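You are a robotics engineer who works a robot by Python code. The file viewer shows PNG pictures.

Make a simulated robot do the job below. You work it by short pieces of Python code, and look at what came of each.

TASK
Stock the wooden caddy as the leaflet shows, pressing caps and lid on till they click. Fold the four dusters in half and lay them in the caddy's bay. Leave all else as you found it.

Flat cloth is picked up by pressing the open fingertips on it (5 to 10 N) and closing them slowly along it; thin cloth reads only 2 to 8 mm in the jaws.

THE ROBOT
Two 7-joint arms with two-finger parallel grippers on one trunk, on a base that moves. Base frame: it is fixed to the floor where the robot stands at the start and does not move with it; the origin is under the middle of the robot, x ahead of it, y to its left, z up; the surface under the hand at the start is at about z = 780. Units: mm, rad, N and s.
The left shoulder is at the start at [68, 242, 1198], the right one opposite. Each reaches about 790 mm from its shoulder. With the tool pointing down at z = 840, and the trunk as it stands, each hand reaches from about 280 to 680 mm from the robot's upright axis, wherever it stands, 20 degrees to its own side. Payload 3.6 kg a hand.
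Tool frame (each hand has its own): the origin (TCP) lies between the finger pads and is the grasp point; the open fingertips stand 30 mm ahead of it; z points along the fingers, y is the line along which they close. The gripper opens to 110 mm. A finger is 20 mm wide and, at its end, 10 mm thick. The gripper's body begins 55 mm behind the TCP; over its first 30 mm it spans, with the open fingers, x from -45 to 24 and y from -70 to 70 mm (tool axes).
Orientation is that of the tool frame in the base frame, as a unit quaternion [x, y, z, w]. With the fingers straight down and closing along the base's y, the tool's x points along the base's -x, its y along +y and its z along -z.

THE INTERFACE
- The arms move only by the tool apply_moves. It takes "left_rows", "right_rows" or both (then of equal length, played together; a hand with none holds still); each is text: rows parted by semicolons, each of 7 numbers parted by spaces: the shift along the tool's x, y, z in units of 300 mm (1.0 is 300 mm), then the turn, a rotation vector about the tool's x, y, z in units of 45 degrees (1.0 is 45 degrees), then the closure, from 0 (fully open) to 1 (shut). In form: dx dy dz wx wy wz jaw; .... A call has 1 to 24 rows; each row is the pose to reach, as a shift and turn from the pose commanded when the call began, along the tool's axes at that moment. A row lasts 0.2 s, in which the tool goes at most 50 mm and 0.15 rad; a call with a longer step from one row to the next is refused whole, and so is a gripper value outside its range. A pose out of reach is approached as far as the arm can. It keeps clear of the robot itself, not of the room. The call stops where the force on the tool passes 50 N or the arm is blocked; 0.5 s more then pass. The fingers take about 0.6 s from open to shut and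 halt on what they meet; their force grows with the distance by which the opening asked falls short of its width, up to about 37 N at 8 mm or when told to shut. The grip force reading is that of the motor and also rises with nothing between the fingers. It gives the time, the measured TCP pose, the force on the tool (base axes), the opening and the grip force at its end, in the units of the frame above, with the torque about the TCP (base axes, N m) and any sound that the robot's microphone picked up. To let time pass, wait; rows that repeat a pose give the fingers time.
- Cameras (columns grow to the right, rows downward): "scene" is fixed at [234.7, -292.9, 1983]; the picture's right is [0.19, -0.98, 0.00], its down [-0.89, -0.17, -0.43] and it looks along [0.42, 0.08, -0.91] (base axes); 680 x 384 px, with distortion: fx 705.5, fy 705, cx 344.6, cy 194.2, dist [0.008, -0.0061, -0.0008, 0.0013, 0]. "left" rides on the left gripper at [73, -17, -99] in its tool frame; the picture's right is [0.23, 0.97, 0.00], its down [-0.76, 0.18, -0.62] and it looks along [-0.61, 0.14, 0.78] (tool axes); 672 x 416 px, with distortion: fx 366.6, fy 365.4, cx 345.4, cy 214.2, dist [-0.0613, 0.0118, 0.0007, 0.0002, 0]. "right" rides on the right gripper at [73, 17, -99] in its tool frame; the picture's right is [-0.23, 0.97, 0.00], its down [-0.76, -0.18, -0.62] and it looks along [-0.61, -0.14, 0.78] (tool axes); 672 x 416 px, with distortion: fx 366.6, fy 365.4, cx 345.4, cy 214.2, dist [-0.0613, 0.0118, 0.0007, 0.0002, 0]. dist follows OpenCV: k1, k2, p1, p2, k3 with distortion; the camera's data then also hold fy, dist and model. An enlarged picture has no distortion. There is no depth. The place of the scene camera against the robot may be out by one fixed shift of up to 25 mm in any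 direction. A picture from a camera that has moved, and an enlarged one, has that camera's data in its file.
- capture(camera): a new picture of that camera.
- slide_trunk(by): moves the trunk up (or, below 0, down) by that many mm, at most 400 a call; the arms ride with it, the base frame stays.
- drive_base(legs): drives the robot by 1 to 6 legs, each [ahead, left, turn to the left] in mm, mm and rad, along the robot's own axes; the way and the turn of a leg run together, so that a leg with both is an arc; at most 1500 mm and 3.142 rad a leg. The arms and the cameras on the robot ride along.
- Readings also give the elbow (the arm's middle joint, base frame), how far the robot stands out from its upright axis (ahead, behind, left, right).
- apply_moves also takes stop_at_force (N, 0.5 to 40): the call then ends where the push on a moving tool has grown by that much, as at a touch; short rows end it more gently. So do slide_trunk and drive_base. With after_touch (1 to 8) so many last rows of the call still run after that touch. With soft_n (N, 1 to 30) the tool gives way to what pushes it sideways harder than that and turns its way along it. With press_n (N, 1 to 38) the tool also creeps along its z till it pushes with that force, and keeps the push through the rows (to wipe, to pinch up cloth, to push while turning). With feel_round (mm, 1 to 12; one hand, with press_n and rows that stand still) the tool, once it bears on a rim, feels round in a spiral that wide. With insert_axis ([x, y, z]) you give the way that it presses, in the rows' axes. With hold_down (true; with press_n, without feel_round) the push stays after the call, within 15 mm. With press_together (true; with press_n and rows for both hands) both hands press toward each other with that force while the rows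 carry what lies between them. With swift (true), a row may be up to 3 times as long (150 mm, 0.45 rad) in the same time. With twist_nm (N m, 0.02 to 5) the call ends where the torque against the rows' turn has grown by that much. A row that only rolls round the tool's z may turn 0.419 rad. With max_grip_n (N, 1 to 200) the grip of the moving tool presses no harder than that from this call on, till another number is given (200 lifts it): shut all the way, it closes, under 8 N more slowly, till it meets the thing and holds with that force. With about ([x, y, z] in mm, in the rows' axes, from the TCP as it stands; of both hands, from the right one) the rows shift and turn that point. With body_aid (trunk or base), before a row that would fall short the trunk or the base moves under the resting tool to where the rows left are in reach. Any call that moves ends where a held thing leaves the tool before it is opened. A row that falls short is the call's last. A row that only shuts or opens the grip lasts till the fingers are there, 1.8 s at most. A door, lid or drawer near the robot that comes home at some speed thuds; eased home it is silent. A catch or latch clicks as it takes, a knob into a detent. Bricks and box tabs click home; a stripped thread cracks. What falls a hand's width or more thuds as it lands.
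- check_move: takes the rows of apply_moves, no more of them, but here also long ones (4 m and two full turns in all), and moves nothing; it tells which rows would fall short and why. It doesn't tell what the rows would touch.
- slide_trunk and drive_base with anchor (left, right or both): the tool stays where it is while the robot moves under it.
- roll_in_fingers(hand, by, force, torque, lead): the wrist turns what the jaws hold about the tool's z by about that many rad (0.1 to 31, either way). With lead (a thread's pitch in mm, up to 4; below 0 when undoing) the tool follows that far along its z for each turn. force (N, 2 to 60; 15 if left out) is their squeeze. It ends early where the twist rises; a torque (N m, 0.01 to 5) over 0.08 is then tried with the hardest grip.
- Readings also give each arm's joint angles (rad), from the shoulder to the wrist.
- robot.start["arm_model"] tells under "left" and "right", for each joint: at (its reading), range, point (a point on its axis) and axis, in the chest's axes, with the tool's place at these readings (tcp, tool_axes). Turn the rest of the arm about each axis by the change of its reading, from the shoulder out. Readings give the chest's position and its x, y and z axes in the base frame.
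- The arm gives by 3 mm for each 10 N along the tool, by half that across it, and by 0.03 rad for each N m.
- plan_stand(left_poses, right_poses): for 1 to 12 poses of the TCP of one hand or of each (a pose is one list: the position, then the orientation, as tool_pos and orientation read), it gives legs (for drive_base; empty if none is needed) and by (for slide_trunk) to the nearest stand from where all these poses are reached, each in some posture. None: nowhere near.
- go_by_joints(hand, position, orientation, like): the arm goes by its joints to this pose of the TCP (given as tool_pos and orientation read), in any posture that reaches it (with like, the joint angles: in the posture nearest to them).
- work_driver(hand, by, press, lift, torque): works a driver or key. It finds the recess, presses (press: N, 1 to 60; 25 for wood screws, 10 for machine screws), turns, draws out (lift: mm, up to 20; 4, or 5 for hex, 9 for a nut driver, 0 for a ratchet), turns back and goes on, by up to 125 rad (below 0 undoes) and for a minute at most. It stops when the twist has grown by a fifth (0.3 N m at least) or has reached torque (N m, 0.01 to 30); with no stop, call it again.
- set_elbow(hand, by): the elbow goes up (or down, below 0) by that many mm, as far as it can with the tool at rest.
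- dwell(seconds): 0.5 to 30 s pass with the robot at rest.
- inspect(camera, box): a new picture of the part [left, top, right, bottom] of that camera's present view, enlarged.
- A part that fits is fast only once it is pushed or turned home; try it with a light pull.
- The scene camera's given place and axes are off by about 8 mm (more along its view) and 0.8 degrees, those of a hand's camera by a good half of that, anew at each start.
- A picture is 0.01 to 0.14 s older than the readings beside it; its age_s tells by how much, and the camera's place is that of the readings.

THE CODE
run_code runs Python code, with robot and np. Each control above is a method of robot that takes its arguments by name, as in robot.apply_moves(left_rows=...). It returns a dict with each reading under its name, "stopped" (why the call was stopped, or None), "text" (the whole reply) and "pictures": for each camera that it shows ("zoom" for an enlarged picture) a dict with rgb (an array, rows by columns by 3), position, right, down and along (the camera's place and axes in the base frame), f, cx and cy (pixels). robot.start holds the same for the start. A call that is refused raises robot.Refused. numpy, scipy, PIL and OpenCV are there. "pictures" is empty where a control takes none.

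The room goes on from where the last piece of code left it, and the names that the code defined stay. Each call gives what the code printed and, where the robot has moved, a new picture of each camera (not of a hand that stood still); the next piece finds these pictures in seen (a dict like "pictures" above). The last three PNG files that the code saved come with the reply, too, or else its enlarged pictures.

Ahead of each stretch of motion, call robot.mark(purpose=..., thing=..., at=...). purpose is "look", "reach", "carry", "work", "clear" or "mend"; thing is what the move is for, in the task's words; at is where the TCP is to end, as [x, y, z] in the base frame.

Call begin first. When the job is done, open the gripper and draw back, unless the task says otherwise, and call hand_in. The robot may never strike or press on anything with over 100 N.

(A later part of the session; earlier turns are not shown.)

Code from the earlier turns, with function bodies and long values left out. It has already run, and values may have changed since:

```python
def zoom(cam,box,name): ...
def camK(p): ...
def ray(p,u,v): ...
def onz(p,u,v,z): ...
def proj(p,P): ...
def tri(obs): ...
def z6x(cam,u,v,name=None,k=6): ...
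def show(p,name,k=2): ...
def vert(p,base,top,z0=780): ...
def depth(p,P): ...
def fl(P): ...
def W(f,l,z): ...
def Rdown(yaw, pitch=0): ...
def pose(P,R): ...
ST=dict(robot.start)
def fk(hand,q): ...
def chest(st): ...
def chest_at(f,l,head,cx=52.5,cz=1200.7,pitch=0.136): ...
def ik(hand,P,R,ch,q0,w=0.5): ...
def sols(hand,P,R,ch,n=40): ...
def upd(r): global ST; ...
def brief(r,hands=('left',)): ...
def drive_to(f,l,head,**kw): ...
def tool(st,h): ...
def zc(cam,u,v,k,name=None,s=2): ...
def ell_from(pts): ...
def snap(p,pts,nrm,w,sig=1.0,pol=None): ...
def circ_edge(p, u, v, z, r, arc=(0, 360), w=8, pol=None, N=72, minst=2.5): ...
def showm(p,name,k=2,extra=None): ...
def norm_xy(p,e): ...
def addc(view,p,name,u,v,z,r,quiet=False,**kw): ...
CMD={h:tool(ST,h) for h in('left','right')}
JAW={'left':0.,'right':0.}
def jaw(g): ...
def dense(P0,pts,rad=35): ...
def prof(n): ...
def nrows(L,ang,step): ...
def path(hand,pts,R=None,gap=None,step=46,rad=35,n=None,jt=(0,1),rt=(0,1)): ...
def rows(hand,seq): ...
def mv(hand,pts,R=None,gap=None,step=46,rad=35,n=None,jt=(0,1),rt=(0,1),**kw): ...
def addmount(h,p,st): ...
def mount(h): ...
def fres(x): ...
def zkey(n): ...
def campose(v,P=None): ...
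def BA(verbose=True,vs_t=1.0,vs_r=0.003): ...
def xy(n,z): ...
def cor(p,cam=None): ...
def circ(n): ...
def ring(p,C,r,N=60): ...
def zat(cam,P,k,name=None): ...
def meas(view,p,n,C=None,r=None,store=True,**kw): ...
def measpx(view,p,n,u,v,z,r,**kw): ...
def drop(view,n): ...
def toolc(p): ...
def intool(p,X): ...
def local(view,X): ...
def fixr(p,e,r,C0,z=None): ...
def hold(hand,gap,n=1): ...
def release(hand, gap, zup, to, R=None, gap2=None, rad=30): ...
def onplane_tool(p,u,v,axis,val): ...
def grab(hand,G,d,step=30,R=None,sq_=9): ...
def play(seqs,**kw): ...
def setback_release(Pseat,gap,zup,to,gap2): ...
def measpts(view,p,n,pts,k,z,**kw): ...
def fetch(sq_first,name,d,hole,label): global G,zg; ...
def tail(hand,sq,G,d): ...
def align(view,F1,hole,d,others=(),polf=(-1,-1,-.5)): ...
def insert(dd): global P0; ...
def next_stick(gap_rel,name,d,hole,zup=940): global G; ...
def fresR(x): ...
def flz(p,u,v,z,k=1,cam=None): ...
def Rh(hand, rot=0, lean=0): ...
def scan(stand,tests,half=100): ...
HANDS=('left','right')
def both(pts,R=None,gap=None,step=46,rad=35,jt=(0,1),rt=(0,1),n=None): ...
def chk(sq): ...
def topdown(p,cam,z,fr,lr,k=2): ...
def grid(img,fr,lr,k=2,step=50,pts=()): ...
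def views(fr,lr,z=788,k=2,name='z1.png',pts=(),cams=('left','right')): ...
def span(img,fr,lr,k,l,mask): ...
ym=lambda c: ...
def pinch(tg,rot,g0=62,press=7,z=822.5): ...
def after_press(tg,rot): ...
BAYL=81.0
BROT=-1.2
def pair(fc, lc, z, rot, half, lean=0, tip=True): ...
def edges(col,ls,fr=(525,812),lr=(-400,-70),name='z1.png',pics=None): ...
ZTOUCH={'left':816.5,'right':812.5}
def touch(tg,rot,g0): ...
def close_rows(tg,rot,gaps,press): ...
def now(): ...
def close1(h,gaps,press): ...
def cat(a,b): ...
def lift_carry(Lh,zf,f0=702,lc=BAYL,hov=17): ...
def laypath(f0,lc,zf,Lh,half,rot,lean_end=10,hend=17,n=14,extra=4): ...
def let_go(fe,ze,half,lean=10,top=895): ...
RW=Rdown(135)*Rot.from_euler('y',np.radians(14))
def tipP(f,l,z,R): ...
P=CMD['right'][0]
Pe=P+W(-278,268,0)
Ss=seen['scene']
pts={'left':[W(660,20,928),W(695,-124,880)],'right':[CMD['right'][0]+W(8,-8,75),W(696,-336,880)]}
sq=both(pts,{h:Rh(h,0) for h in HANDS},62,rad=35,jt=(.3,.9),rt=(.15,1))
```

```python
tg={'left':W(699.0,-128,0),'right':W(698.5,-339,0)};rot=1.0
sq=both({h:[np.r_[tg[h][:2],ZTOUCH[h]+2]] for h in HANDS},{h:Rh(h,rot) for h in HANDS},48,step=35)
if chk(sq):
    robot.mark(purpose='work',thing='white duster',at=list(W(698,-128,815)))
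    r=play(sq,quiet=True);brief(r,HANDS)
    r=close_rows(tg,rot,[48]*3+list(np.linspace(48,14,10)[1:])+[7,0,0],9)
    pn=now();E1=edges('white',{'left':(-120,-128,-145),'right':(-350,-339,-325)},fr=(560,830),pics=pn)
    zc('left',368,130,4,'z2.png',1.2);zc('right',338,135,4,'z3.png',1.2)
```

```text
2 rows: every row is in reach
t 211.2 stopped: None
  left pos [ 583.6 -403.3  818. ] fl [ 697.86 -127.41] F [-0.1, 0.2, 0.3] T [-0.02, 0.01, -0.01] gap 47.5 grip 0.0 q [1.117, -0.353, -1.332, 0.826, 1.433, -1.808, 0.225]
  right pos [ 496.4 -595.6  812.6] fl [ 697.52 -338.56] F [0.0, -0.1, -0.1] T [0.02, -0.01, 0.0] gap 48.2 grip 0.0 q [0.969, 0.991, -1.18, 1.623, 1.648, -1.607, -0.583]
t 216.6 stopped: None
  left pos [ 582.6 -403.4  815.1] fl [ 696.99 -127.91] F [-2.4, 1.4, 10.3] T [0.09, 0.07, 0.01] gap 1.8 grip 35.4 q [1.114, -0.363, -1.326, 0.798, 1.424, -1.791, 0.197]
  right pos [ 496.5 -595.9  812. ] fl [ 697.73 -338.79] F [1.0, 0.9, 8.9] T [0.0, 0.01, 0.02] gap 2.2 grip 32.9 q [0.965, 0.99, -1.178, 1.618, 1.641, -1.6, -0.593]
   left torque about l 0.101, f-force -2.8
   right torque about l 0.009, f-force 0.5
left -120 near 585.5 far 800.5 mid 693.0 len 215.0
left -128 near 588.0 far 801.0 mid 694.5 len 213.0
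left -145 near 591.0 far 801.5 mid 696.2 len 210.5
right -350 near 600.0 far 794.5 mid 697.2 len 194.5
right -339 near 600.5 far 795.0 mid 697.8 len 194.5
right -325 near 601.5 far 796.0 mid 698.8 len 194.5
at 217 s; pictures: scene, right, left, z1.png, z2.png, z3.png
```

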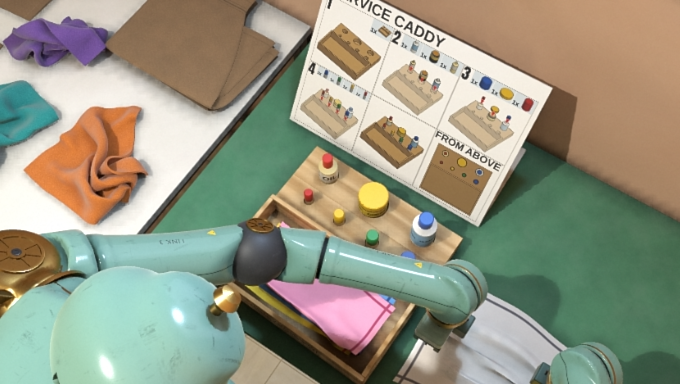

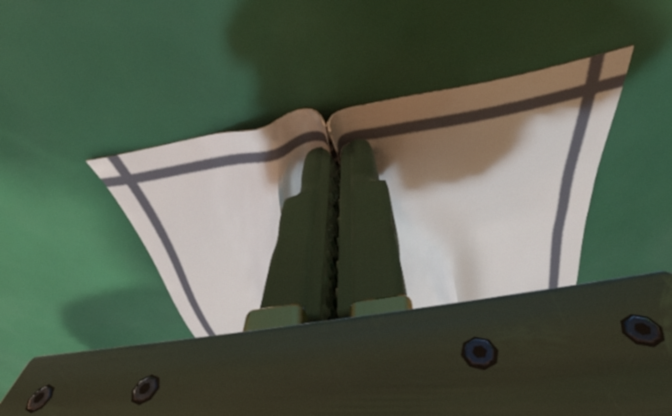

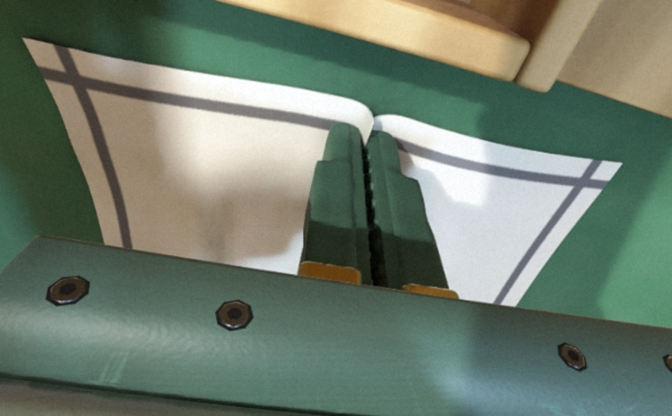

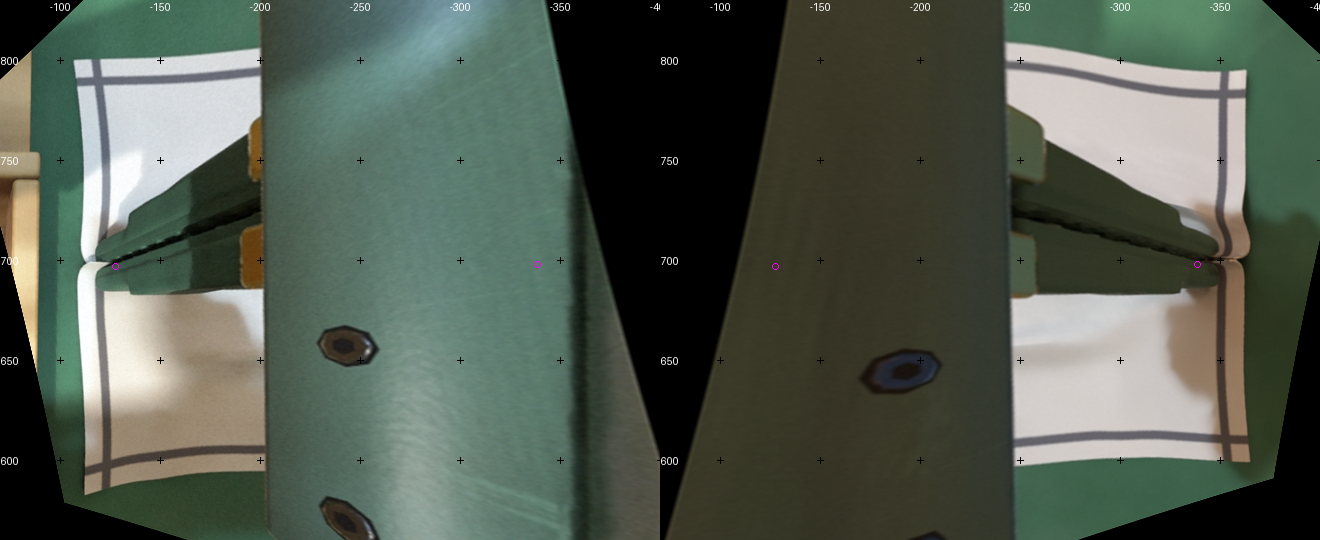

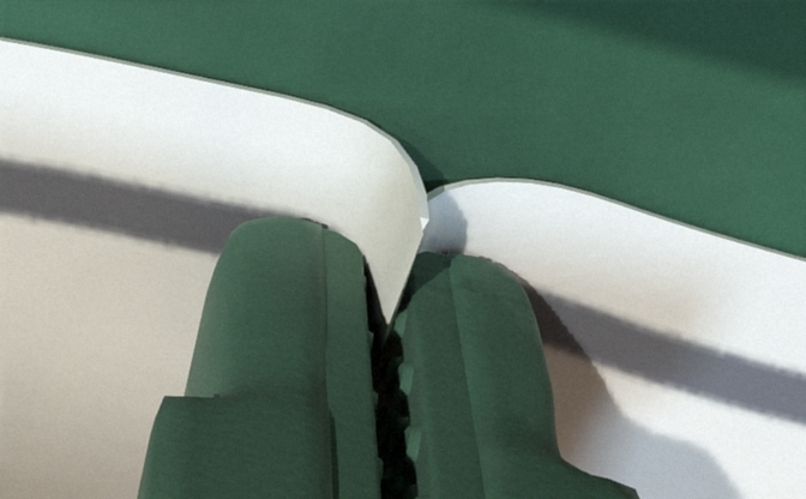

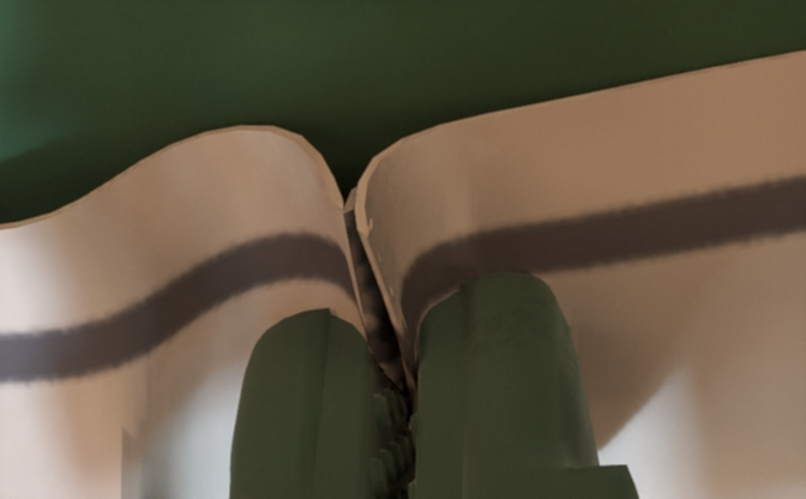

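```python
ZS=800.
sq,half=lift_carry(107,ZS,f0=702)
if chk(sq):
    robot.mark(purpose='carry',thing='white duster',at=list(pair(597,BAYL,ZS+26,BROT,half,10)['left'][0]))
    r=play(sq)
    Sz=zc('scene',310,275,3.2,'z1.png',2);Rz=zc('right',400,180,1.3,'z2.png',2);Lz=zc('left',270,150,1.35,'z3.png',2)
```

```text
spacing 208.84817986710408 210.89747407566043
18 rows: every row is in reach
t 221.2 stopped: None
  left pos [ 717.8 -119.7  953.7] fl [703.46 186.29] F [-0.3, -0.3, 0.1] T [-0.02, 0.01, 0.02] gap 1.8 grip 35.2 q [1.14, 0.67, -1.059, 1.998, 2.101, -2.365, 0.534]
  right pos [ 627.5 -308.9  949.4] fl [699.02 -23.31] F [0.1, 0.1, -0.1] T [0.04, -0.02, 0.0] gap 2.2 grip 33.9 q [1.445, 0.332, -1.447, 1.747, 2.011, -2.03, 0.443]
   off target [-0.33  1.04 -0.3 ] rot [0.   0.   0.34]
   off target [-0.65  0.48 -1.6 ] rot [-0.22  0.13  0.02]
at 222 s; pictures: scene, right, left, z1.png, z2.png, z3.png
```

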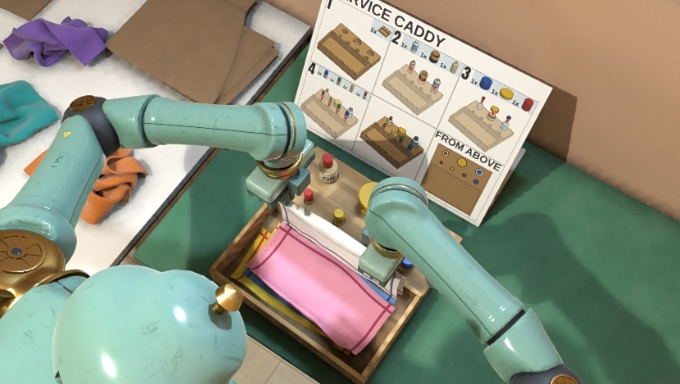

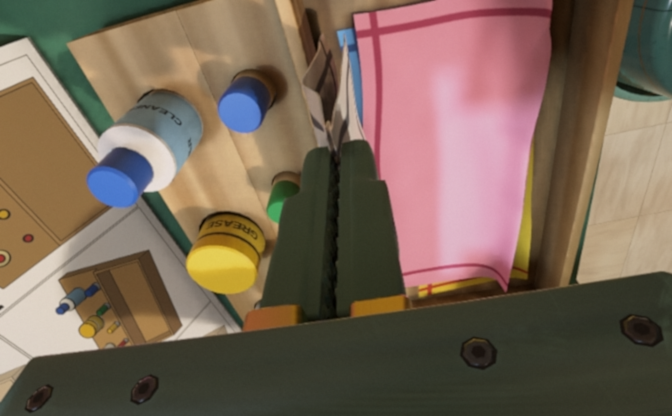

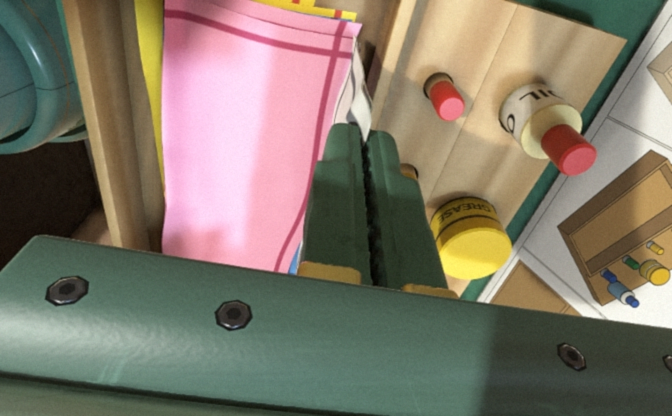

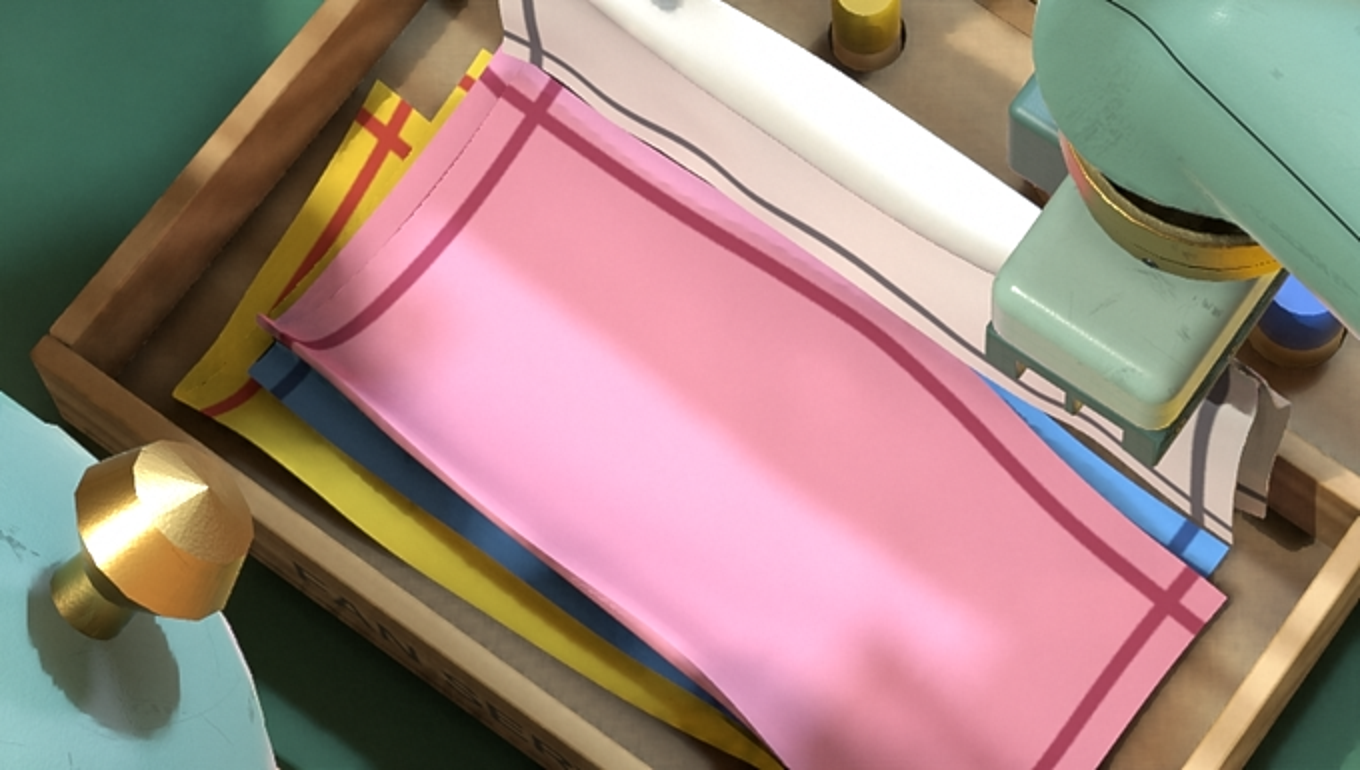

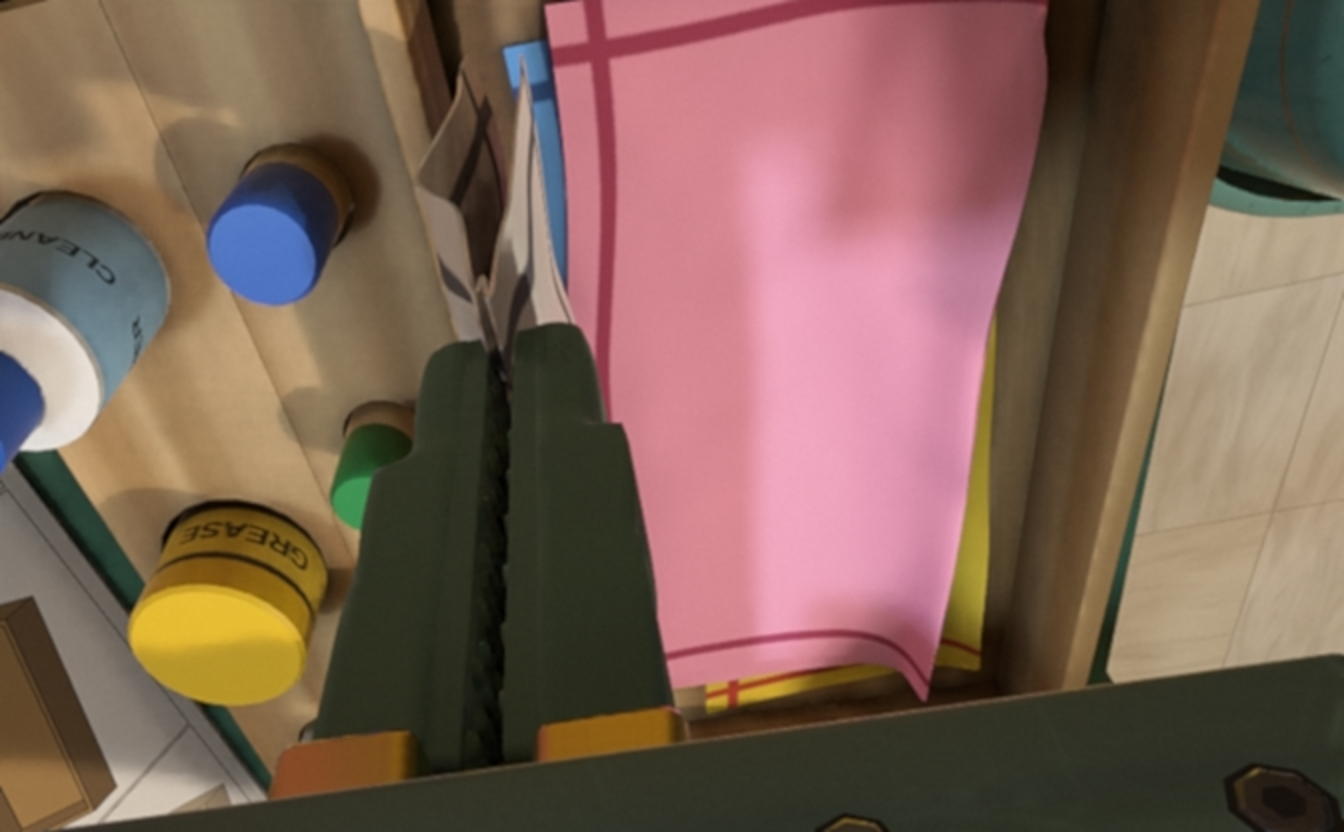

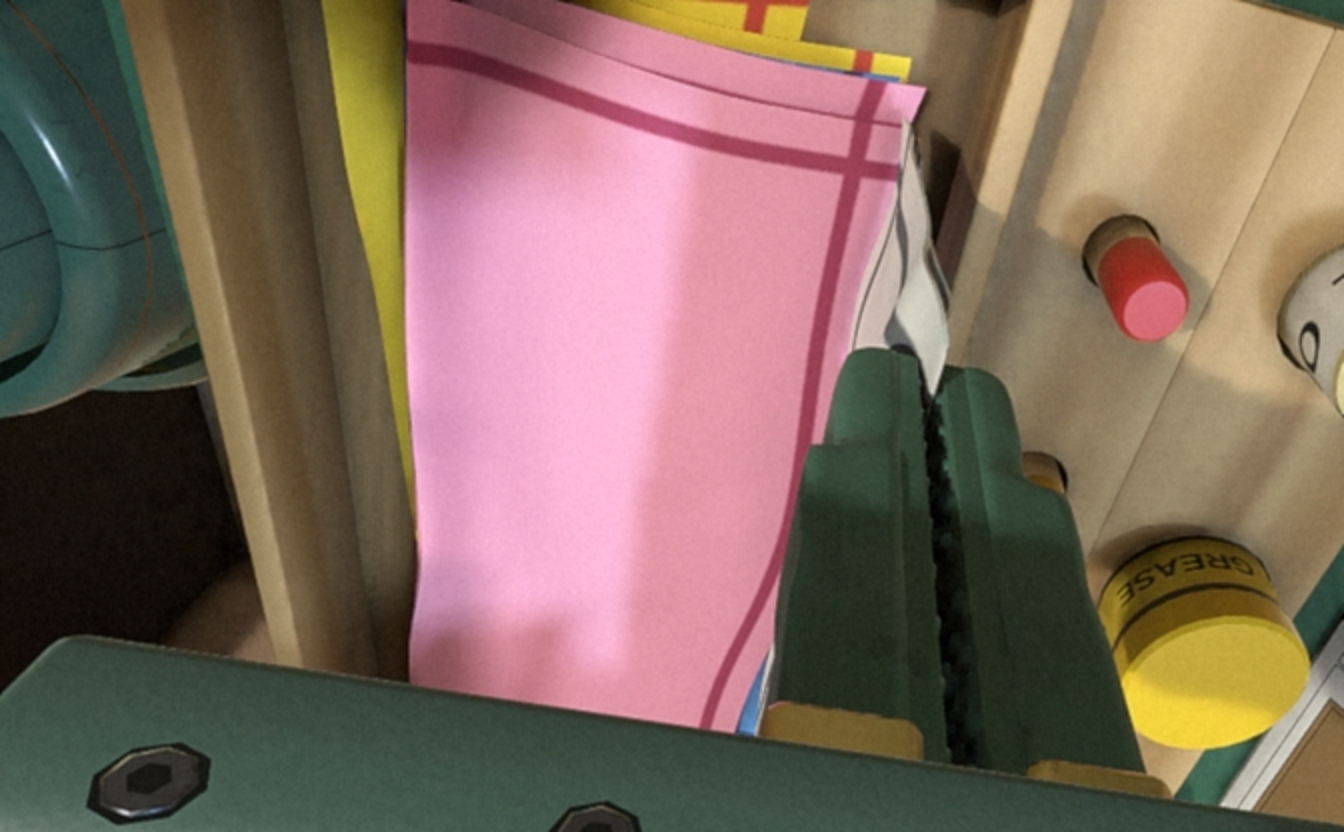

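```python
sq,fe,ze=laypath(702,BAYL,ZS,105,half,BROT,hend=26,extra=4)
print(fe,ze); print(chk(sq))
for h in HANDS:
    print(h,[np.round(fl(s[0]),0).tolist() for s in sq[h]])
zc('scene',325,280,3.2,'z1.png')
```

```text
596.0 826.0
14 rows: every row is in reach
True
left [[703.0, 185.0], [700.0, 185.0], [691.0, 185.0], [679.0, 185.0], [668.0, 185.0], [657.0, 186.0], [647.0, 186.0], [637.0, 186.0], [628.0, 186.0], [620.0, 186.0], [613.0, 186.0], [605.0, 186.0], [597.0, 186.0], [593.0, 186.0]]
right [[699.0, -23.0], [695.0, -23.0], [686.0, -23.0], [674.0, -23.0], [663.0, -23.0], [652.0, -23.0], [642.0, -23.0], [633.0, -23.0], [624.0, -23.0], [615.0, -23.0], [609.0, -23.0], [601.0, -23.0], [593.0, -23.0], [589.0, -23.0]]
at 222 s; pictures: scene, z1.png
```

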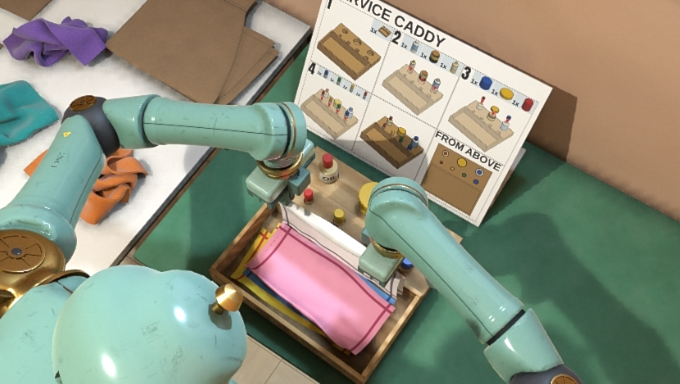

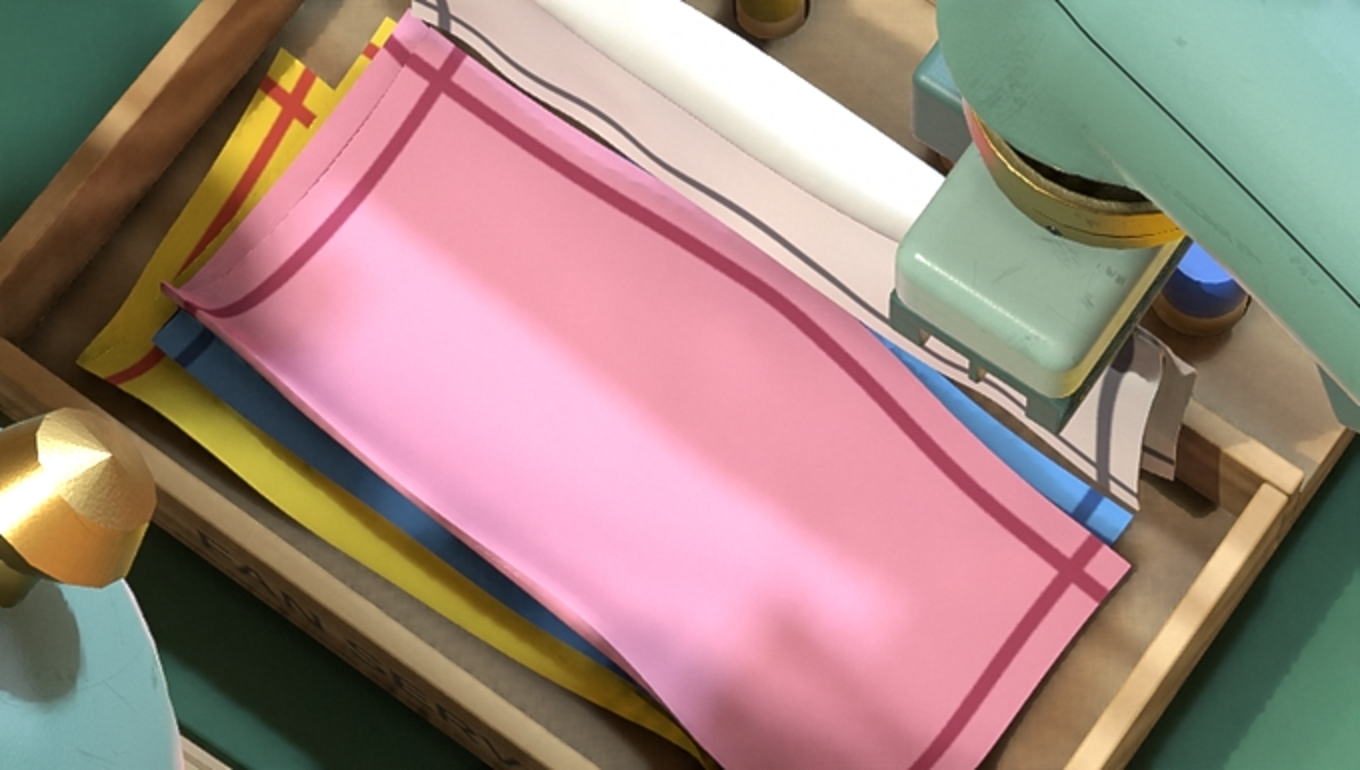

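```python
robot.mark(purpose='carry',thing='white duster',at=[float(x) for x in sq['left'][-1][0]])
r=play(sq)
print(r['stopped'],r['left_force'],r['right_force'],r['left_finger_gap'],r['right_finger_gap'])
zc('scene',325,280,3.2,'z1.png');zc('right',250,140,2.4,'z2.png');zc('left',460,130,2.6,'z3.png')
```

```text
t 224.7 stopped: None
  left pos [615.8 -73.4 854.9] fl [591.45 186.51] F [-0.1, 0.2, 0.1] T [-0.04, 0.03, 0.0] gap 1.8 grip 35.2 q [0.661, 0.742, -1.115, 2.37, 1.438, -2.232, 0.59]
  right pos [ 526.6 -263.1  850.6] fl [588.21 -23.09] F [0.1, -0.1, -0.1] T [0.06, 0.02, 0.01] gap 2.2 grip 32.8 q [1.182, 0.401, -1.653, 2.135, 1.478, -1.97, 0.761]
   off target [-1.02  1.48 -0.64] rot [-0.16 -0.03  0.06]
   off target [-0.24  0.42 -1.94] rot [-0.1  -0.13  0.07]
None [-0.1, 0.2, 0.1] [0.1, -0.1, -0.1] 1.8 2.2
at 225 s; pictures: scene, right, left, z1.png, z2.png, z3.png
```

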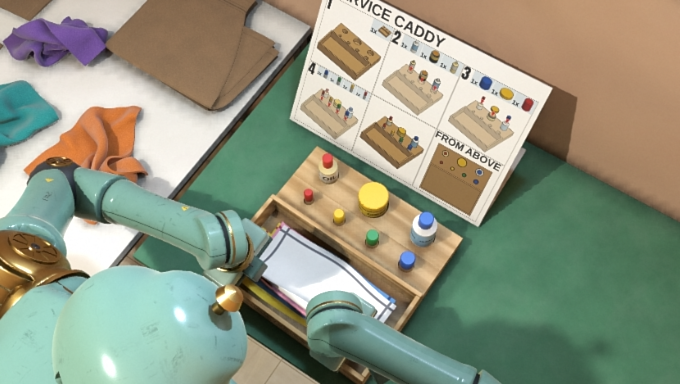

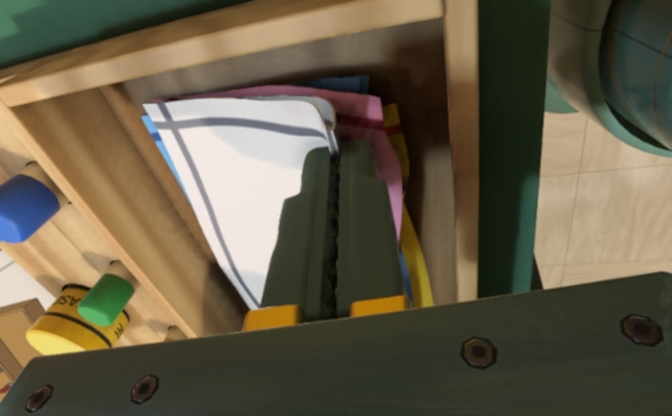

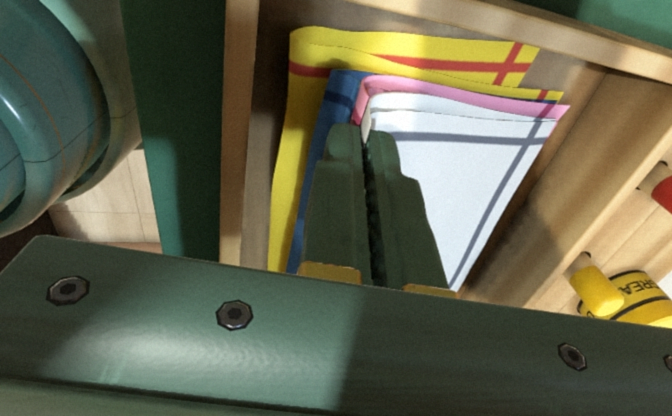

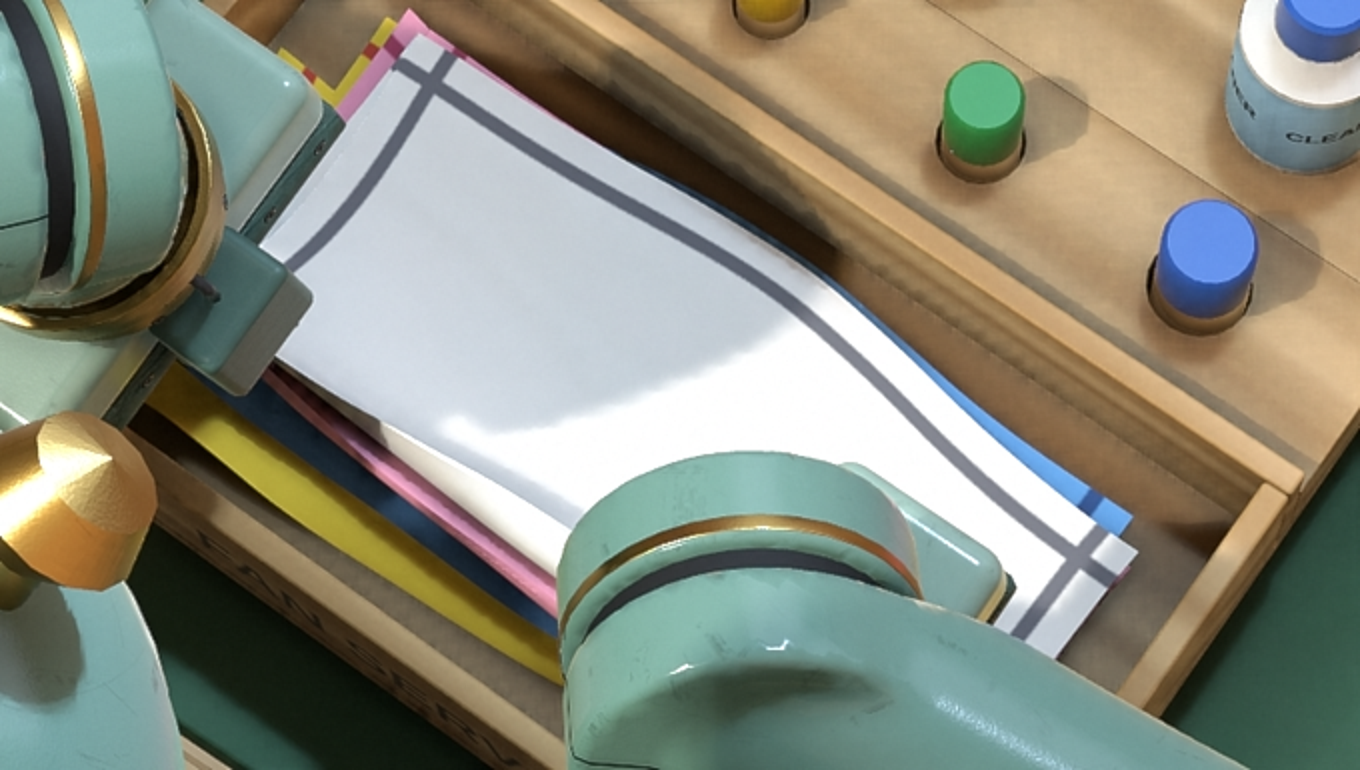

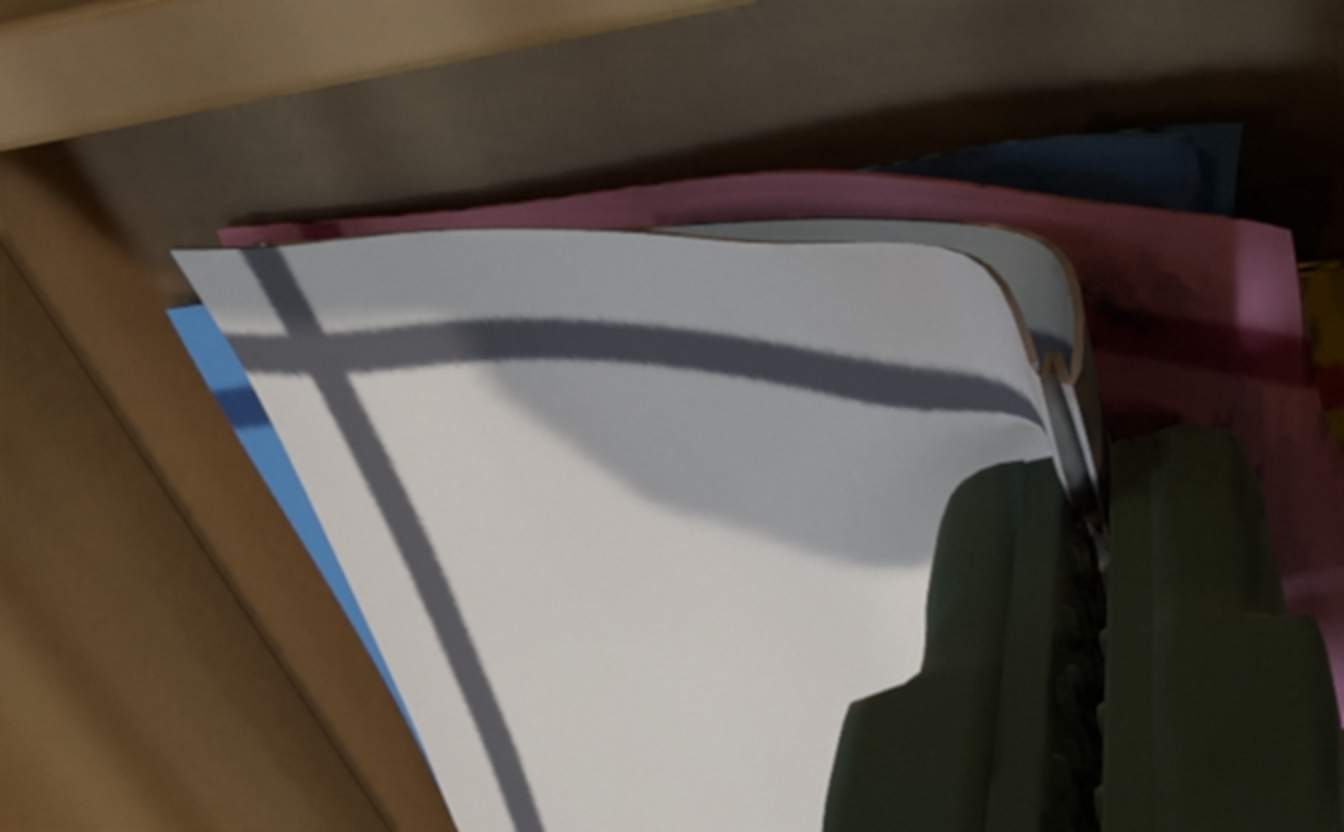

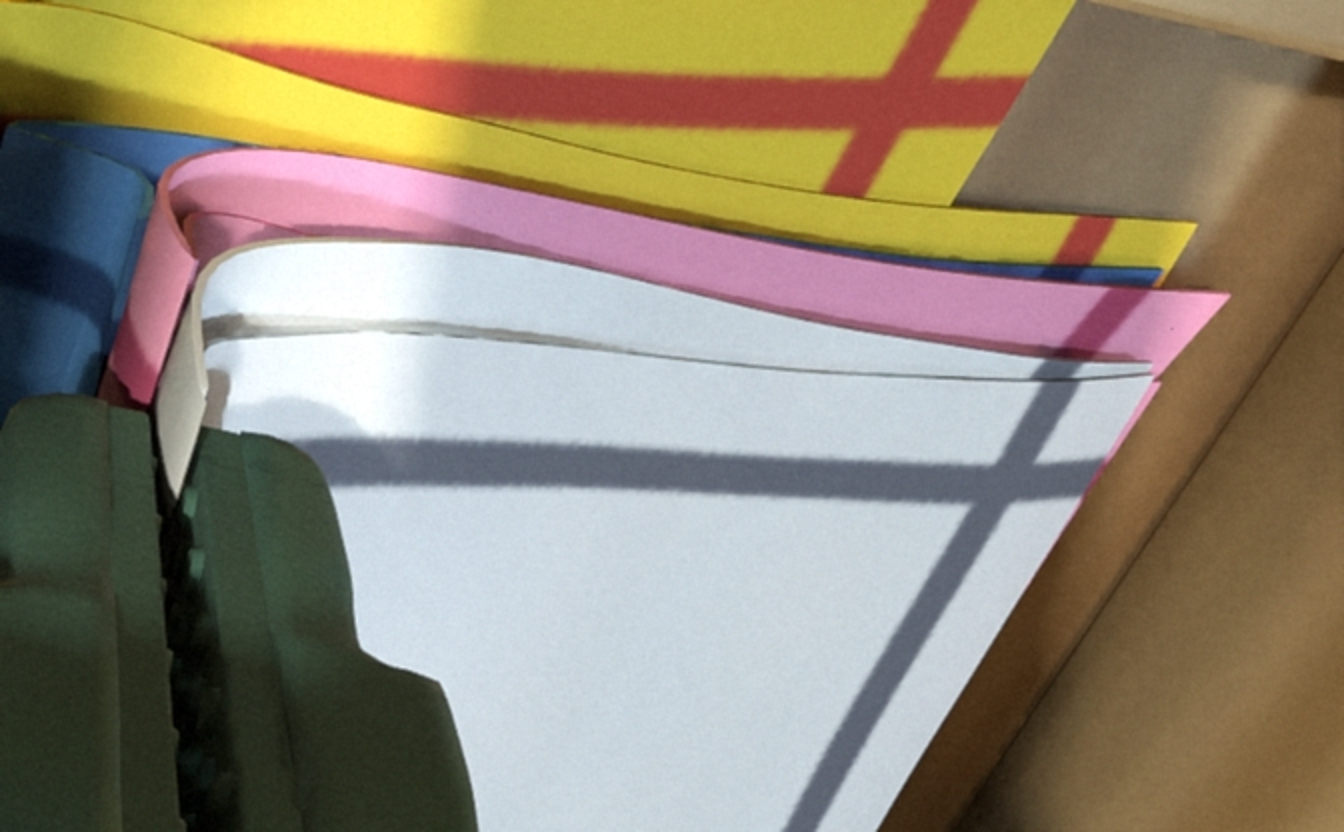

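```python
fe,ze=588,820
sq={h:[] for h in HANDS}
def add(f,z,lean,j):
    pp=pair(f,BAYL,z,BROT,half,lean)
    for h in HANDS: sq[h].append((pp[h][0],pp[h][1],JAW[h] if j is None else j))
add(591,823,11,None);add(fe,ze,12,None)
ok=chk(sq)
if ok:
    robot.mark(purpose='carry',thing='white duster',at=[float(x) for x in sq['left'][-1][0]])
    r=play(sq)
    sq={h:[] for h in HANDS}
    add(fe,ze,12,jaw(16));add(fe+1,ze+10,11,jaw(18));add(fe+5,ze+32,8,jaw(22));add(fe+12,875,4,jaw(36));add(fe+20,900,0,jaw(50))
    if chk(sq):
        robot.mark(purpose='clear',thing='white duster',at=[float(x) for x in sq['left'][-1][0]])
        r=play(sq)
zc('scene',325,280,3.2,'z1.png');zc('right',280,150,2.4,'z2.png');zc('left',430,140,2.4,'z3.png')
```

```text
2 rows: every row is in reach
t 225.7 stopped: None
  left pos [607.1 -69.8 848.9] fl [582.04 186.21] F [-0.4, 0.1, 0.1] T [-0.01, 0.0, 0.02] gap 1.8 grip 35.5 q [0.621, 0.745, -1.14, 2.396, 1.351, -2.227, 0.602]
  right pos [ 518.1 -259.2  845.1] fl [578.86 -23.03] F [0.4, 0.0, -0.3] T [0.04, 0.05, -0.01] gap 2.2 grip 33.1 q [1.162, 0.4, -1.684, 2.164, 1.426, -1.99, 0.813]
   off target [-1.5   1.34 -0.44] rot [ 0.11 -0.09  0.05]
   off target [-0.52  0.58 -1.24] rot [-0.06  0.19 -0.14]
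5 rows: every row is in reach
t 232.7 stopped: None
  left pos [632.1 -80.7 927.9] fl [609.31 186.57] F [0.0, 0.3, 0.4] T [-0.04, 0.02, 0.0] gap 50.0 grip 0.1 q [0.984, 0.745, -1.096, 2.33, 2.04, -2.374, 0.768]
  right pos [ 542.1 -270.1  925.2] fl [605.22 -23.09] F [0.2, -0.2, -0.4] T [0.03, 0.03, -0.01] gap 50.4 grip 0.0 q [1.382, 0.394, -1.532, 2.091, 1.937, -2.016, 0.723]
   off target [-0.35  1.36 -2.1 ] rot [-0.25 -0.03 -0.08]
   off target [-0.38  0.6  -1.8 ] rot [-0.06  0.1   0.18]
at 233 s; pictures: scene, right, left, z1.png, z2.png, z3.png
```

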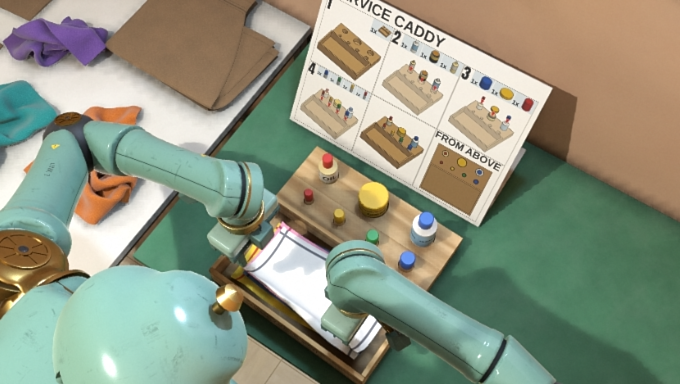

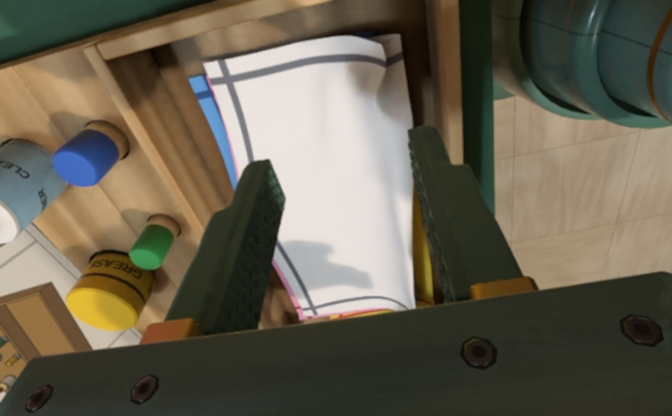

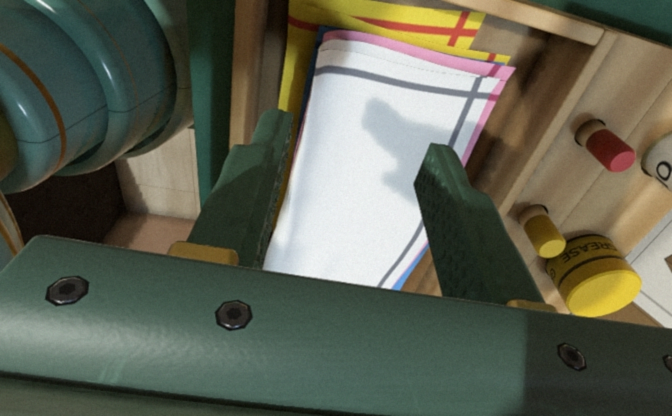

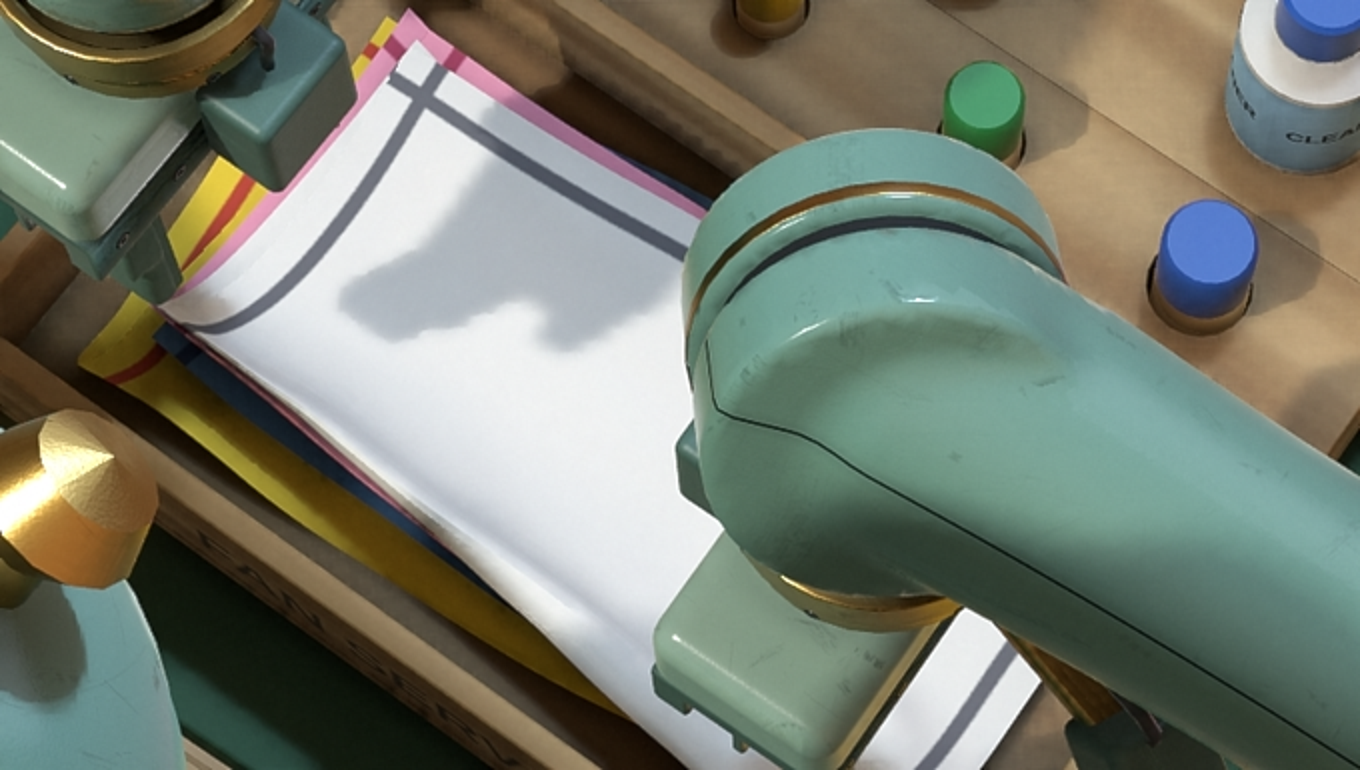

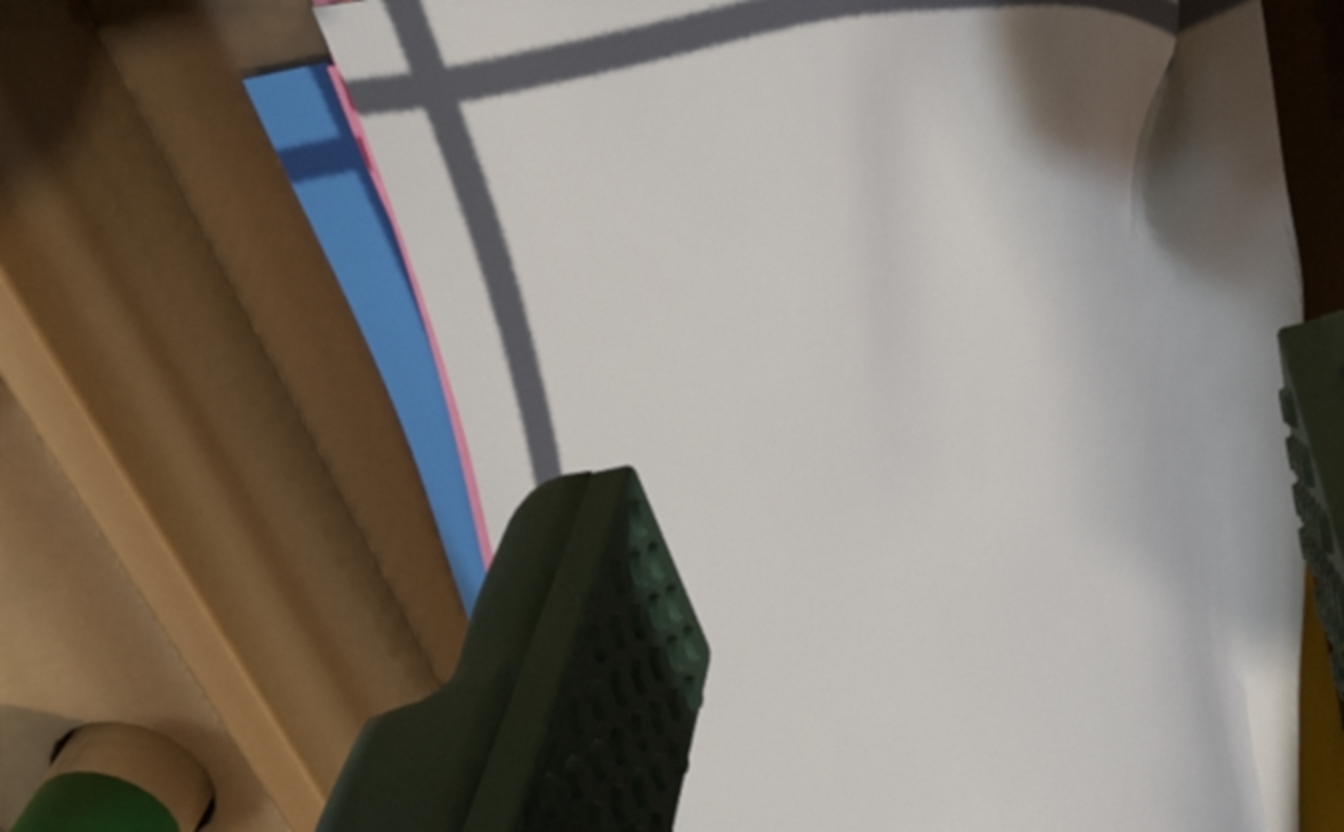

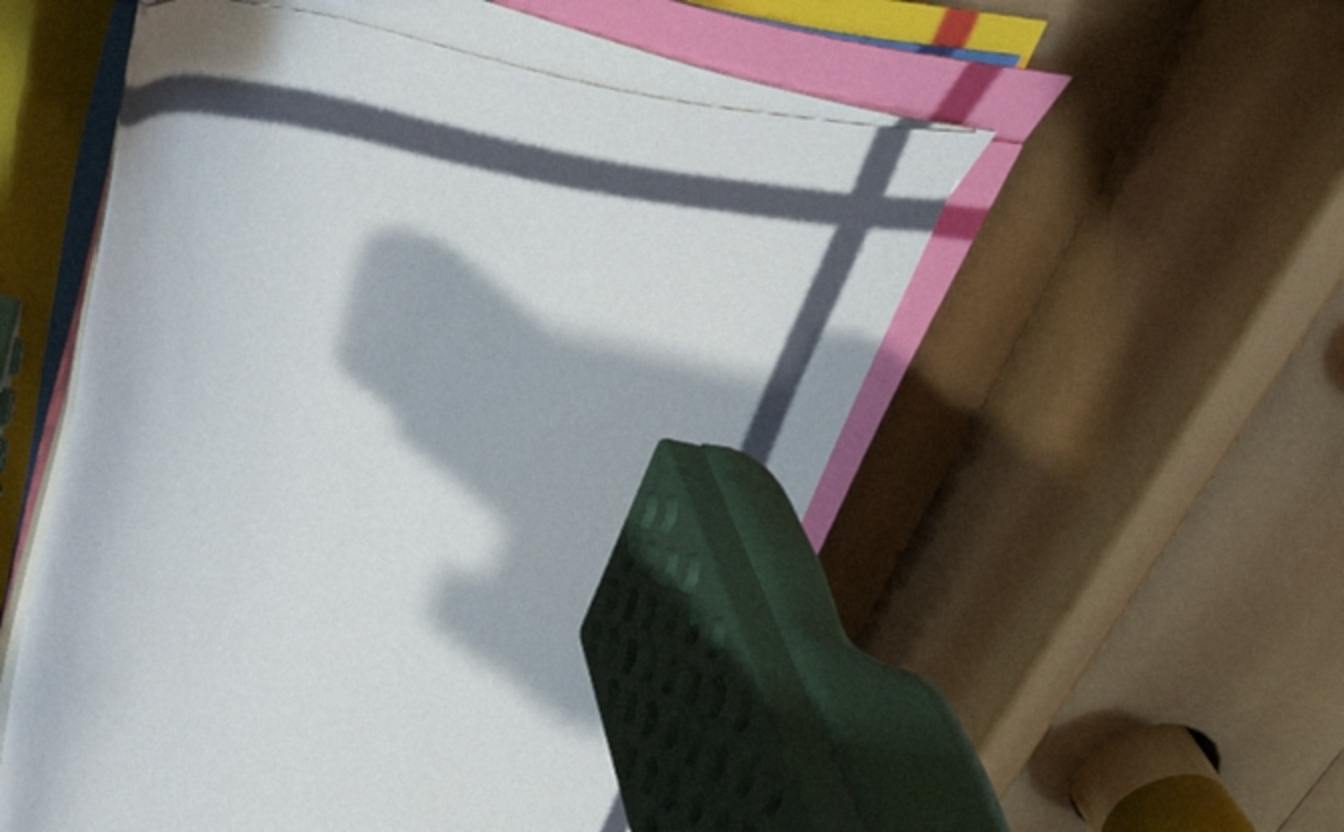

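```python
a=zc('left',335,50,6,'z1.png');b=zc('right',385,55,6,'z2.png');c=zc('scene',250,268,6,'z3.png')
```

```text
at 233 s; pictures: z1.png, z2.png, z3.png
```

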